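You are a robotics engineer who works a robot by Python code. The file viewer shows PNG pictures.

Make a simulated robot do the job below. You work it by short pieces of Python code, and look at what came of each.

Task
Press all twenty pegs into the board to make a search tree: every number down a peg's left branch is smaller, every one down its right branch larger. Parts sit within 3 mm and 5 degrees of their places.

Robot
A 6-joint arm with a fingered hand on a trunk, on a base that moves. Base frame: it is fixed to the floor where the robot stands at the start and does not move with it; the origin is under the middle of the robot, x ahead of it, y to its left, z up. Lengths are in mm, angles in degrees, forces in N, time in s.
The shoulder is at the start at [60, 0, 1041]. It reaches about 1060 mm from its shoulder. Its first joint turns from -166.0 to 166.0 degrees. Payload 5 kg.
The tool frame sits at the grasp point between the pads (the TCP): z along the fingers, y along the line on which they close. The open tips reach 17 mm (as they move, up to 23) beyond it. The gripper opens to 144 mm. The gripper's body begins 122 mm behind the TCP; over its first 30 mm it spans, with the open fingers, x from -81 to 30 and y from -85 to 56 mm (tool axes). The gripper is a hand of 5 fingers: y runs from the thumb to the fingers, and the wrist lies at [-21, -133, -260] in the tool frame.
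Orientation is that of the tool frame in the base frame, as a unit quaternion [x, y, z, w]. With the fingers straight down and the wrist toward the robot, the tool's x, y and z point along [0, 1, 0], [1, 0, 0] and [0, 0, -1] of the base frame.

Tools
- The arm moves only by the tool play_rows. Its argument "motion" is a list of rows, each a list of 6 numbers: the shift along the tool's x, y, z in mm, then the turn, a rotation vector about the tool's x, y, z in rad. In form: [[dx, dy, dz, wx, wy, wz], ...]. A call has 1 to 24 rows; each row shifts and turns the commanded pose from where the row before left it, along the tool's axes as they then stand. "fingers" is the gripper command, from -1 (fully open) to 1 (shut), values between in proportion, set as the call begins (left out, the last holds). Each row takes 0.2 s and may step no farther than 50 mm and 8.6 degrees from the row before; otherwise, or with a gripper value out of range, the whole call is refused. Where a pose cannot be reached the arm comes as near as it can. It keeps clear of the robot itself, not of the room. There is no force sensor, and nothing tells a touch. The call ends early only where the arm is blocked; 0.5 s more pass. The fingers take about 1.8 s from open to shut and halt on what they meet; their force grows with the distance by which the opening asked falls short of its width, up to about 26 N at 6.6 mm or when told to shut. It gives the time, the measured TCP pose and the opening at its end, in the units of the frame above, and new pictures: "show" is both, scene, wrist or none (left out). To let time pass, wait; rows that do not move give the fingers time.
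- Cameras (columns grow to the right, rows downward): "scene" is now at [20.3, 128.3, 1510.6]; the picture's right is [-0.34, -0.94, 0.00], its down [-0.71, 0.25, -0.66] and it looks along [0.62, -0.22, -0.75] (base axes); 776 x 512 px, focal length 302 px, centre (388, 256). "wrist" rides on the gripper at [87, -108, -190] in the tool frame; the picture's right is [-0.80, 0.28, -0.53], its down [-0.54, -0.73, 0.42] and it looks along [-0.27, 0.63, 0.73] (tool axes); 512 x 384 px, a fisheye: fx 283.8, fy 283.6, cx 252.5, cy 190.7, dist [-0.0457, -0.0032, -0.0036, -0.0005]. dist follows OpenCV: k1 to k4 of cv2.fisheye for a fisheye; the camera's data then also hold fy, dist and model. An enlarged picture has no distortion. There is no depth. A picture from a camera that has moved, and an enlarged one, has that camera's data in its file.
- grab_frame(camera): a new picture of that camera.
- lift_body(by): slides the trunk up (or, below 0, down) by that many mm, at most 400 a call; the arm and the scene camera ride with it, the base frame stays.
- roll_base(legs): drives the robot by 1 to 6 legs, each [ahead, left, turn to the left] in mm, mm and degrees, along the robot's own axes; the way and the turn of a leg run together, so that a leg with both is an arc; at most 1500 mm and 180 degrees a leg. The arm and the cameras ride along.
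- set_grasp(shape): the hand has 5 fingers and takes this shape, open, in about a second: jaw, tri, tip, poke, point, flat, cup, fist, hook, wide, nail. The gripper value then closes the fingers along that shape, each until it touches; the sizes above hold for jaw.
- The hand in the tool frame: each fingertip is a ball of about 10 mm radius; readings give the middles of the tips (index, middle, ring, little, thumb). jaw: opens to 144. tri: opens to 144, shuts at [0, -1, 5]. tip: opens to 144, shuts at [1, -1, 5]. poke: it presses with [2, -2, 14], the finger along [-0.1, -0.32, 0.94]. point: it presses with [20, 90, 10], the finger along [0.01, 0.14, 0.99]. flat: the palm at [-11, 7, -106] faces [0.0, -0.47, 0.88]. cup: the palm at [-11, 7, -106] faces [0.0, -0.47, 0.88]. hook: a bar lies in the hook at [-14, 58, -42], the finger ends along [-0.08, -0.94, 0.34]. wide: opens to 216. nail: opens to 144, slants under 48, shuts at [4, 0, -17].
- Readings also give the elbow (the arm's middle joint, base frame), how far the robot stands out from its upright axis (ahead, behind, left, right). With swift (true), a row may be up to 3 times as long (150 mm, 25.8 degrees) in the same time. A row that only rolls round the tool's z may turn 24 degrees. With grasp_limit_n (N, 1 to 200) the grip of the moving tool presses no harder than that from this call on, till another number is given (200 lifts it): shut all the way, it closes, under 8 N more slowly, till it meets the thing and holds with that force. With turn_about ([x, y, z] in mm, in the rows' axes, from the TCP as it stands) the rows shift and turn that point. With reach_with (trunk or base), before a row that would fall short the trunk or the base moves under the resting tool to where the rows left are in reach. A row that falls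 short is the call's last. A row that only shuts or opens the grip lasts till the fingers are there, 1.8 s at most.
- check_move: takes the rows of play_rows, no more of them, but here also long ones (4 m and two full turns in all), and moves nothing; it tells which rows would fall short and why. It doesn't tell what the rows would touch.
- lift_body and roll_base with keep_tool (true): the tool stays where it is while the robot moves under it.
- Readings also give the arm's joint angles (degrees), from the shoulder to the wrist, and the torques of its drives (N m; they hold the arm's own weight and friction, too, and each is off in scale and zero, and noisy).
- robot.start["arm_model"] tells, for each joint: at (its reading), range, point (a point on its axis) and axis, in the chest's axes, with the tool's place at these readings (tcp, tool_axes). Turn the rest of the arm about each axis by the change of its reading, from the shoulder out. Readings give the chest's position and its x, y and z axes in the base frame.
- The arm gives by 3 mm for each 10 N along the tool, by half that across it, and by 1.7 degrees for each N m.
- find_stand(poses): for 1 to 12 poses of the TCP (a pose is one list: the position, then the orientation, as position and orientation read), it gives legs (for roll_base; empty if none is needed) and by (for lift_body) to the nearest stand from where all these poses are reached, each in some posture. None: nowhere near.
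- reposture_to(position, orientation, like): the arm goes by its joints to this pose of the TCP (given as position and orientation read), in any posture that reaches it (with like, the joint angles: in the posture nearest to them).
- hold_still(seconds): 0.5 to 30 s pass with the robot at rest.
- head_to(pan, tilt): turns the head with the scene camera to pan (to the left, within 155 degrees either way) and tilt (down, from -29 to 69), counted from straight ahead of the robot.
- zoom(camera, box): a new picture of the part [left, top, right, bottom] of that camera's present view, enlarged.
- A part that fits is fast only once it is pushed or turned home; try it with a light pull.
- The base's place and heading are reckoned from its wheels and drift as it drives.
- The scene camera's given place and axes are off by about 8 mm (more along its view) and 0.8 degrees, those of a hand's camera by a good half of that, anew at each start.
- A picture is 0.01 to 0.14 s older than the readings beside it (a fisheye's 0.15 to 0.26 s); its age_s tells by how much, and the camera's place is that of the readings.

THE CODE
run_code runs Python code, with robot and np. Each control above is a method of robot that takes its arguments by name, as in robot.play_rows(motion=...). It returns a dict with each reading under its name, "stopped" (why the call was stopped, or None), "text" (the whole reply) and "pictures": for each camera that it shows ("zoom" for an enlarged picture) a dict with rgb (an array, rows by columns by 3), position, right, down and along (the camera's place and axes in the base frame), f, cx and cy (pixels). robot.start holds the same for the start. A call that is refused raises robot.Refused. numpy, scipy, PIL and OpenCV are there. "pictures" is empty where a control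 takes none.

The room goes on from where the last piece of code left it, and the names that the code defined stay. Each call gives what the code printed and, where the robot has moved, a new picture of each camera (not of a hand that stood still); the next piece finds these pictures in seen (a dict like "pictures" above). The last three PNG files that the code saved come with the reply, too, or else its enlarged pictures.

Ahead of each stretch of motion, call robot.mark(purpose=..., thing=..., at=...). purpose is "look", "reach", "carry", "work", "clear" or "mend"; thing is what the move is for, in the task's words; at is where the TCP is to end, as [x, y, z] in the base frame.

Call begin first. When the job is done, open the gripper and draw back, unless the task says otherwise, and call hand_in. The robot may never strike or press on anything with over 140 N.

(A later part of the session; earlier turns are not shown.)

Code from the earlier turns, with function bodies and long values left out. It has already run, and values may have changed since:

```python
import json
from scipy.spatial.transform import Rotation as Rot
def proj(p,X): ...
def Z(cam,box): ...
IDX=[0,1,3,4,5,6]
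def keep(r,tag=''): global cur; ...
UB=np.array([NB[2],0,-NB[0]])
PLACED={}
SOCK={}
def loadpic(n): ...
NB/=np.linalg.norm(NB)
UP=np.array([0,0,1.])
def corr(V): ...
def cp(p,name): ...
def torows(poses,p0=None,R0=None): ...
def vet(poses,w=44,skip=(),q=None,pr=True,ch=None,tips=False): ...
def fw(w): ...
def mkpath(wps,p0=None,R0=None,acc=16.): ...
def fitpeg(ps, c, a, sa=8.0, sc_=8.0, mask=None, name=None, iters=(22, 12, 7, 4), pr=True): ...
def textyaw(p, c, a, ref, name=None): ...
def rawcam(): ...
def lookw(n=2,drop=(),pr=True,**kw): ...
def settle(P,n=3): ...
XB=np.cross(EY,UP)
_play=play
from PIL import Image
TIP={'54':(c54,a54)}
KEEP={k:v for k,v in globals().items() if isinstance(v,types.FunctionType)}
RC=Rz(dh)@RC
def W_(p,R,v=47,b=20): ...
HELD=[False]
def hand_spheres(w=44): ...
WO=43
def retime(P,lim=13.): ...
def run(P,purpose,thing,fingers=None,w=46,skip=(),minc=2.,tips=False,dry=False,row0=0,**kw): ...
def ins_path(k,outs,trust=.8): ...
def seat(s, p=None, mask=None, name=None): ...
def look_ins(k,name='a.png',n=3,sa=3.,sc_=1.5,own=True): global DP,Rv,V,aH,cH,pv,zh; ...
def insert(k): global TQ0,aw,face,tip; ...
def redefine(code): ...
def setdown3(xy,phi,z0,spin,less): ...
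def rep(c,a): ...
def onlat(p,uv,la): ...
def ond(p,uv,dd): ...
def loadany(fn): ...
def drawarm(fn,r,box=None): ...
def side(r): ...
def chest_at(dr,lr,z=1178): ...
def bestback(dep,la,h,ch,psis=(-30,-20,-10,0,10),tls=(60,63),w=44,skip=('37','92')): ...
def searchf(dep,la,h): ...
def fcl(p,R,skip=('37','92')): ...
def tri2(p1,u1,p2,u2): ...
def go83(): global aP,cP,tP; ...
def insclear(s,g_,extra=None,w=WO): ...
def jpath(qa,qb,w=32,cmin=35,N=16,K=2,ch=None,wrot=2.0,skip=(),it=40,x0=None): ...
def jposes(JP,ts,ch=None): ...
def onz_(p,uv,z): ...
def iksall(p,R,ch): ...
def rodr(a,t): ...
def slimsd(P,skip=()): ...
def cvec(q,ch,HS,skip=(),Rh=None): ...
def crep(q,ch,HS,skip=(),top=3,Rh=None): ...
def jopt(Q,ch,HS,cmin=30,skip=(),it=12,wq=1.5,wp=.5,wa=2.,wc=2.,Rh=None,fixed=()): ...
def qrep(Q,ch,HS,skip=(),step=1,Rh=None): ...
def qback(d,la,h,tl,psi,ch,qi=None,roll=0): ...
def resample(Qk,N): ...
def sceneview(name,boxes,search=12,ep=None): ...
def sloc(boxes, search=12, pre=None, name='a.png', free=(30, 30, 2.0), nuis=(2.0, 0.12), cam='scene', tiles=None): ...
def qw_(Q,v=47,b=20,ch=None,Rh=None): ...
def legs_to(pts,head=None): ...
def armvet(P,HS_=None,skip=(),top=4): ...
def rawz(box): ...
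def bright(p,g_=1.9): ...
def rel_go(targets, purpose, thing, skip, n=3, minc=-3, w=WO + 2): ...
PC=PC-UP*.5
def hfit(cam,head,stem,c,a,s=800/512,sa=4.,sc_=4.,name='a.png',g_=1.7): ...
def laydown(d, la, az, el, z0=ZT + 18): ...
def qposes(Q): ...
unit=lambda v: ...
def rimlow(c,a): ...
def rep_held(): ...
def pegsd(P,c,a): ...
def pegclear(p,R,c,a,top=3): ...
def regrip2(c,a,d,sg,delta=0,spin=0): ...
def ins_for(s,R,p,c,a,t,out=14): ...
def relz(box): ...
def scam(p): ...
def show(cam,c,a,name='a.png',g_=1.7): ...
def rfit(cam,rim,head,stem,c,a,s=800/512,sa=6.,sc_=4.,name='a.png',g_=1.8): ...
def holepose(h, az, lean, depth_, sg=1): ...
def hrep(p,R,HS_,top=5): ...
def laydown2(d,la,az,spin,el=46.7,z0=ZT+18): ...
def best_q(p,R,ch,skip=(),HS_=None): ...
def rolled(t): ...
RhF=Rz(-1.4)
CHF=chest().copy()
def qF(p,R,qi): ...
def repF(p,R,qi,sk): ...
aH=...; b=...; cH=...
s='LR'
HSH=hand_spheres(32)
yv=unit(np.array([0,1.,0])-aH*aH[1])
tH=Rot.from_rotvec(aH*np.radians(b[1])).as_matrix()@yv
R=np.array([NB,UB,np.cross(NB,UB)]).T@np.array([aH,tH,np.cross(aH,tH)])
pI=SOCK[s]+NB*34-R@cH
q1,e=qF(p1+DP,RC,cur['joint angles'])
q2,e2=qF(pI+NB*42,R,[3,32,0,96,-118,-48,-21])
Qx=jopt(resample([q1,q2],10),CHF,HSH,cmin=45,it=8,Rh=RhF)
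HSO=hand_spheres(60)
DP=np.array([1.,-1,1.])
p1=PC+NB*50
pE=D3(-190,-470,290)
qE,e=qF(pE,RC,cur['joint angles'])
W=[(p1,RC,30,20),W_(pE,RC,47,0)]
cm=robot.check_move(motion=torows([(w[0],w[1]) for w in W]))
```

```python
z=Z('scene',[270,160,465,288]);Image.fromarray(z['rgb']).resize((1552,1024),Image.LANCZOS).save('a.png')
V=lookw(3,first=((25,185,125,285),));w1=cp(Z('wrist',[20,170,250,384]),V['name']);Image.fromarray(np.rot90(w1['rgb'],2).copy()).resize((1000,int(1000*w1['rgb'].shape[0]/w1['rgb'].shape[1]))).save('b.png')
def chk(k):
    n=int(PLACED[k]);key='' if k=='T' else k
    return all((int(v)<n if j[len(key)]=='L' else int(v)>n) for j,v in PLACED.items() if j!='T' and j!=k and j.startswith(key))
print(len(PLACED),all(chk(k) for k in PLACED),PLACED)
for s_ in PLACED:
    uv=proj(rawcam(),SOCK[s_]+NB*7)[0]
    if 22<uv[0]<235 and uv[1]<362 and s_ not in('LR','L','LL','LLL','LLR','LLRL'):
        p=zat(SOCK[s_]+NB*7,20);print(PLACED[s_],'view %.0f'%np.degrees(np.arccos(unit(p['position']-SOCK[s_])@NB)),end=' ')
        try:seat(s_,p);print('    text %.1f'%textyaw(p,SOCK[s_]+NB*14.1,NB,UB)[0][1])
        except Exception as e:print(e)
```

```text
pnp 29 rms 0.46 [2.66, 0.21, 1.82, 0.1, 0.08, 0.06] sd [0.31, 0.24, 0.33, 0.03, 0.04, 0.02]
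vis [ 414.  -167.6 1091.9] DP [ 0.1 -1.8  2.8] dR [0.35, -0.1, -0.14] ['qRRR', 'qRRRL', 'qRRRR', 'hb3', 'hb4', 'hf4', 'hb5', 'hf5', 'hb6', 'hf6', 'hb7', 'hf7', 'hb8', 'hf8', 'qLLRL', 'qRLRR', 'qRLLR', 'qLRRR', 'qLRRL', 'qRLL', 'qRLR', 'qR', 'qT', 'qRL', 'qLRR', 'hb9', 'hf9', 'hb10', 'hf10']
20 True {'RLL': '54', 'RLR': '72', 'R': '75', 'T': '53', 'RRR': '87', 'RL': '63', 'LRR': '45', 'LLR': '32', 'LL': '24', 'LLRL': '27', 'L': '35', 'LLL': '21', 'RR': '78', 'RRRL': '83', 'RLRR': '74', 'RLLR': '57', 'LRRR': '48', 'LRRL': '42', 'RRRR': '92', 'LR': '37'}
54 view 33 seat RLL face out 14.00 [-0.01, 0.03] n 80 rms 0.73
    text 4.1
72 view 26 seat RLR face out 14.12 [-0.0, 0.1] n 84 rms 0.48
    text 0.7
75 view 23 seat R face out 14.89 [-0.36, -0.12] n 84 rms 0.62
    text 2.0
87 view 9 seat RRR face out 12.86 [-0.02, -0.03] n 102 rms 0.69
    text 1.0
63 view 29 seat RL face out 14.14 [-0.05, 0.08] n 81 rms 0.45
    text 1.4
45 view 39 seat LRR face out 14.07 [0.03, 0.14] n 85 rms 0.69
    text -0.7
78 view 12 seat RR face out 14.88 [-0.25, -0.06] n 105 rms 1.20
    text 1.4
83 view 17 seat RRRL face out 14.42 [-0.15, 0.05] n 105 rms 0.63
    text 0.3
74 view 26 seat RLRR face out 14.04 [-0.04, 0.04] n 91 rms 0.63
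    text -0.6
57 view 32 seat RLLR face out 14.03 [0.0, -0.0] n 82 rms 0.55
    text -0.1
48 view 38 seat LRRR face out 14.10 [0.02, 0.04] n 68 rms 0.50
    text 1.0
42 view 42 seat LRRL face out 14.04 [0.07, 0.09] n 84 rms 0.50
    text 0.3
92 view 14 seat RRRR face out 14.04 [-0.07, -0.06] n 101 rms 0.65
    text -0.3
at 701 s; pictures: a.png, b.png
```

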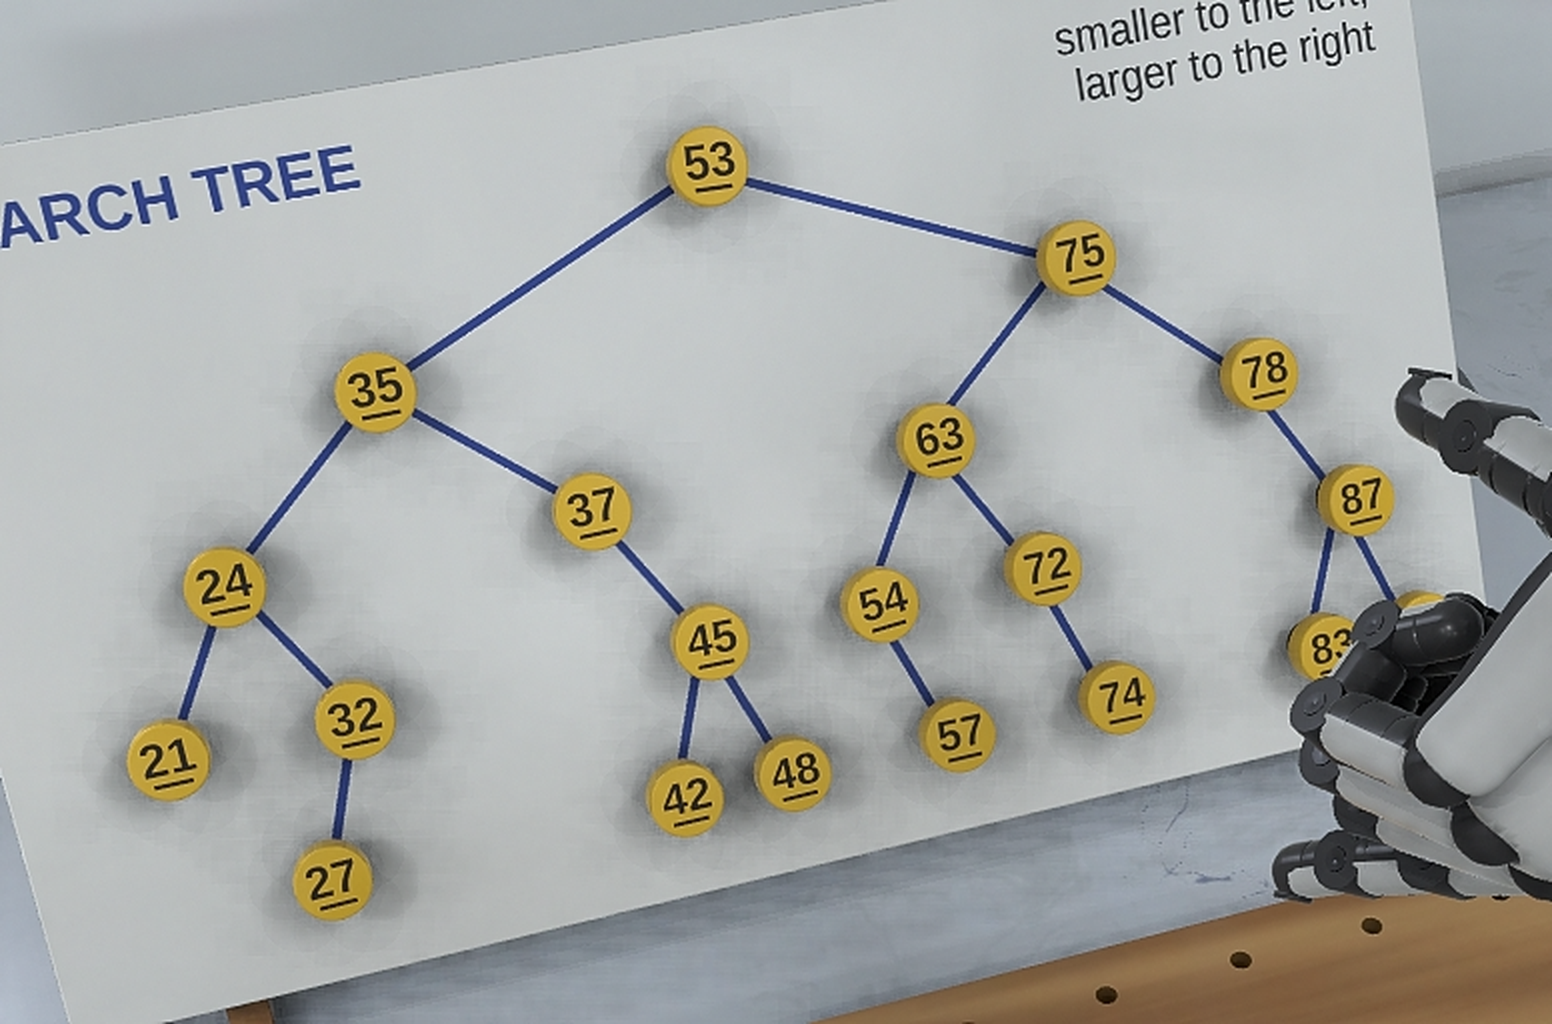

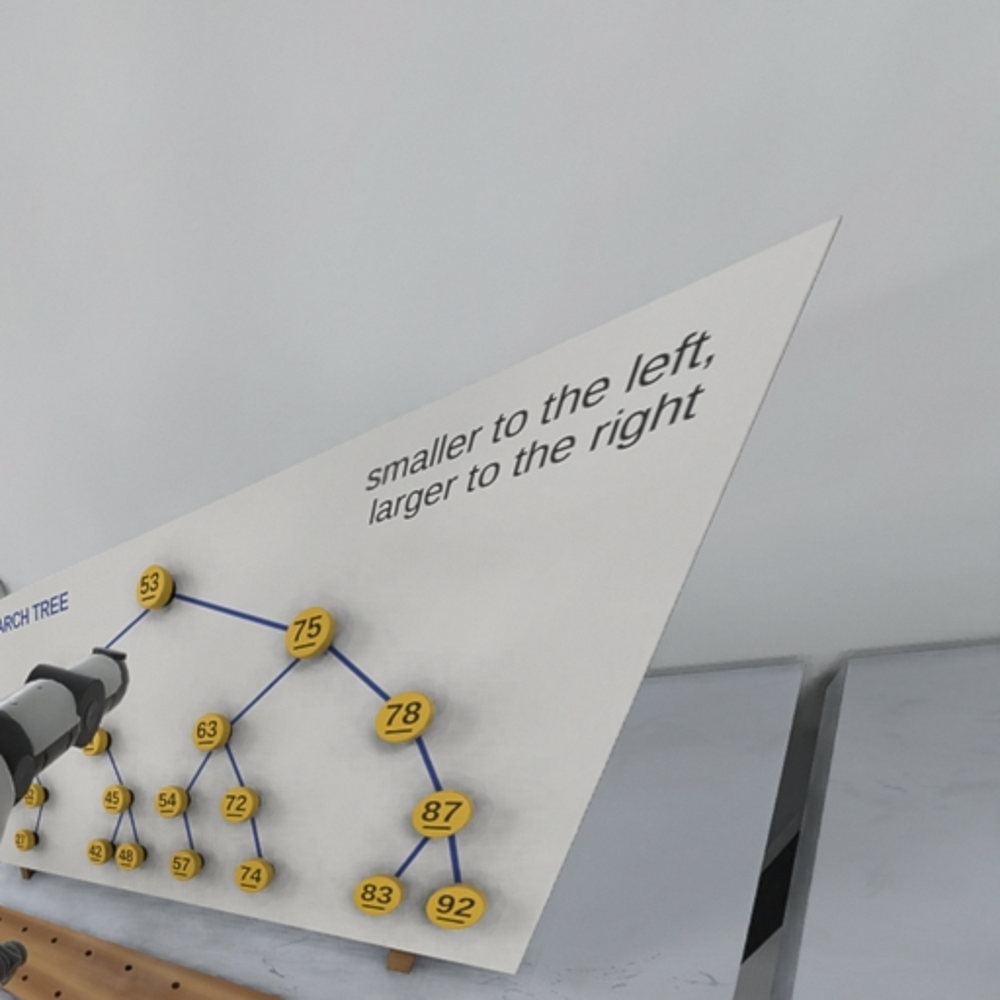

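```python
found=[]
for n in range(1160,1195):
    try:d=json.load(open('pics/%03d_zoom.json'%n))
    except Exception:continue
    if d['position'][2]>1550 and d['position'][1]>650 and d['position'][0]>600:found.append(n)
print(found)
best={}
for n in found[:2]:
    p=loadpic(n);Vv=dict(cam='scene',epoch=2,pos=p['position'],R=np.array([p['right'],p['down'],p['along']]).T);p.update(corr(Vv));p['position']=p['position']+[0,0,.69]
    for s_ in PLACED:
        if s_ in('LR','RRRR'):continue
        uv=proj(p,SOCK[s_]+NB*7)[0]
        if 45<uv[0]<730 and 40<uv[1]<475:
            print(PLACED[s_],'view %.0f'%np.degrees(np.arccos(unit(p['position']-SOCK[s_])@NB)),end=' ')
            try:seat(s_,p,mask=lambda p,Q:np.zeros(len(Q),bool))
            except Exception as e:print(e)
z=scam(Z('scene',[280,195,375,282]));xs_,_=sloc(None,tiles=[Z('scene',[280,170,440,285])],name=None,search=20)
for s_ in('T','L','LL','LLL','LLR','LLRL','LR'):
    uv=proj(scam(cur['pictures']['scene']),SOCK[s_]+NB*14)[0];p=scam(Z('scene',[int(uv[0]-15),int(uv[1]-10),int(uv[0]+15),int(uv[1]+10)]))
    c_,a_=fitpeg(p,SOCK[s_]+NB*14.1,NB,sa=.3,sc_=3,name=None,pr=False);print(PLACED[s_],'text %.1f'%textyaw(p,c_,NB,UB)[0][1],end='; ')
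```

```text
[1174, 1175]
54 view 66 seat RLL face out 9.14 [-0.06, 0.06] n 52 rms 5.69
72 view 68 seat RLR face out 14.17 [-0.06, 0.05] n 110 rms 1.70
75 view 67 seat R face out 14.26 [-0.04, 0.03] n 110 rms 1.63
53 view 63 seat T face out 14.20 [-0.14, 0.04] n 110 rms 1.28
87 view 70 seat RRR face out 14.24 [-0.01, 0.0] n 110 rms 2.23
63 view 66 seat RL face out 14.16 [-0.05, 0.04] n 110 rms 1.42
45 view 65 seat LRR face out 14.06 [-0.1, 0.03] n 110 rms 1.56
35 view 60 seat L face out 13.92 [-0.36, -0.04] n 110 rms 1.21
78 view 69 seat RR face out 14.29 [-0.06, 0.07] n 110 rms 1.45
83 view 70 seat RRRL face out 14.25 [-0.03, 0.04] n 110 rms 1.91
74 view 69 seat RLRR face out 14.20 [-0.04, 0.04] n 110 rms 1.94
57 view 68 seat RLLR face out 14.00 [-0.59, 0.01] n 110 rms 1.90
32 view 62 seat LLR face out 14.07 [-0.03, -0.01] n 110 rms 1.76
24 view 60 seat LL face out 14.22 [-0.08, -0.06] n 110 rms 1.39
27 view 63 seat LLRL face out 14.09 [-0.07, 0.0] n 110 rms 1.72
21 view 61 seat LLL face out 14.04 [-0.09, 0.0] n 110 rms 1.51
42 view 66 seat LRRL face out 14.12 [-0.0, -0.01] n 110 rms 2.01
20 marks, shift/turn [-2.46, 7.83, -0.99] sd [2.45, 3.39, 0.17] rest [-0.01, 0.03, 0.34, -0.09, 0.05, -0.0] res med 0.07 max 0.39
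53 text -1.8; 35 text -0.1; 24 text 0.0; 21 text 0.1; 32 text 0.0; 27 text 1.5; 37 text 0.7;
at 709 s; pictures: 1404_zoom.png, 1405_zoom.png, 1406_zoom.png
```

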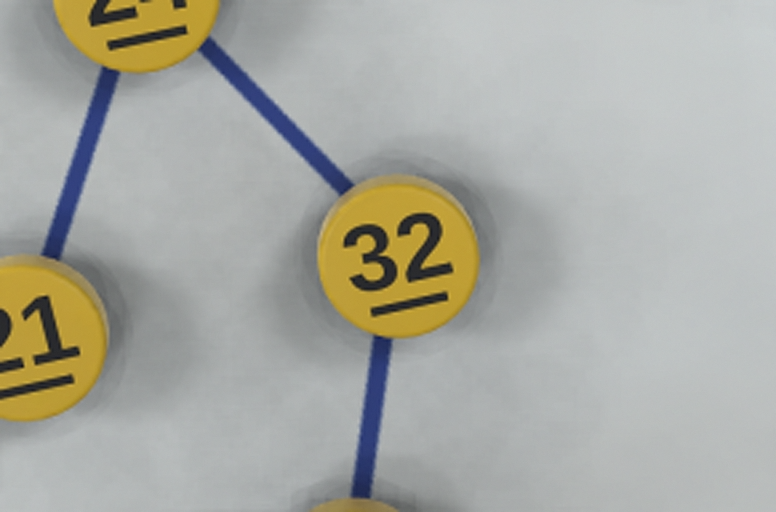

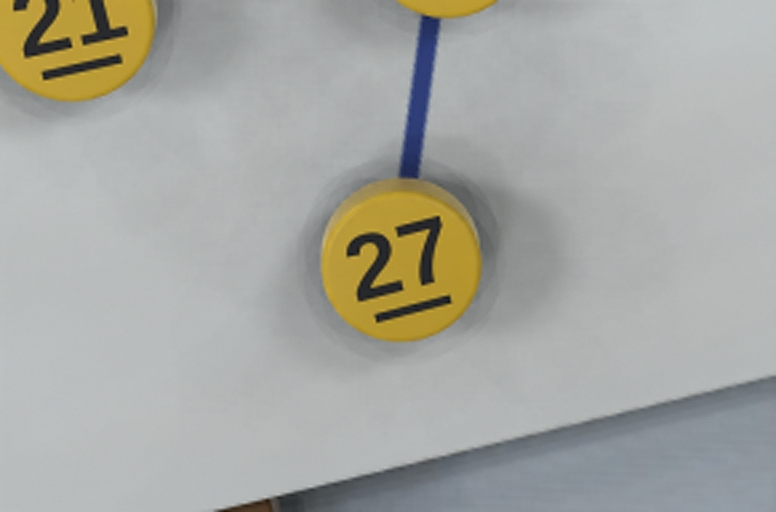

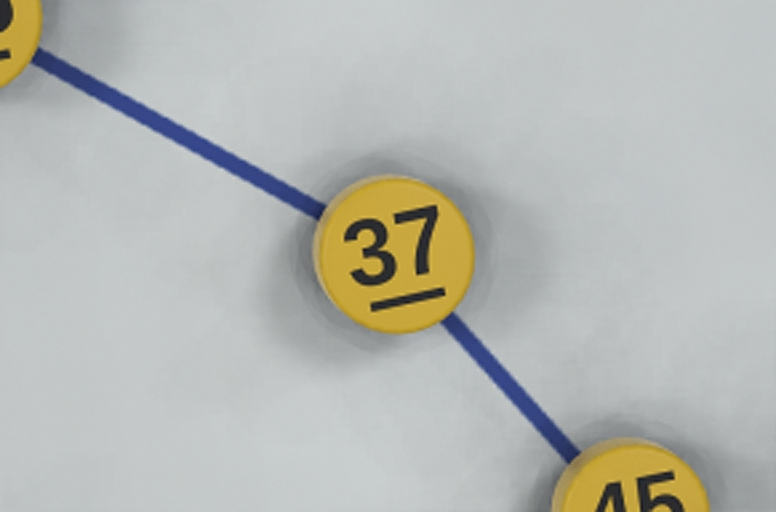

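```python
seats(['LR','RLL','RRRR'],half=18)
```

```text
LR view angle 42 dist 587 seat LR face out 14.07 [0.01, 0.14] n 42 rms 0.64
RLL view angle 33 dist 519 seat RLL face out 13.93 [-0.01, 0.02] n 83 rms 0.67
RRRR view angle 14 dist 448 seat RRRR face out 14.44 [-0.06, 0.05] n 106 rms 0.85
at 711 s; pictures: a.png
```

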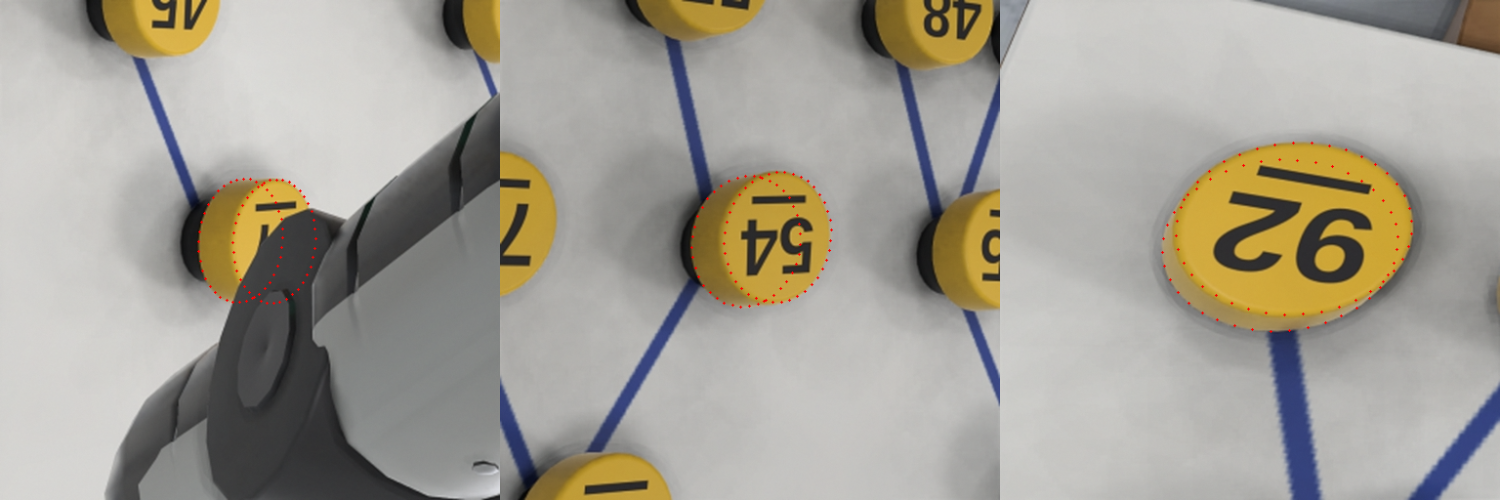

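Request:
hand_in()

```text
Handed in.
```

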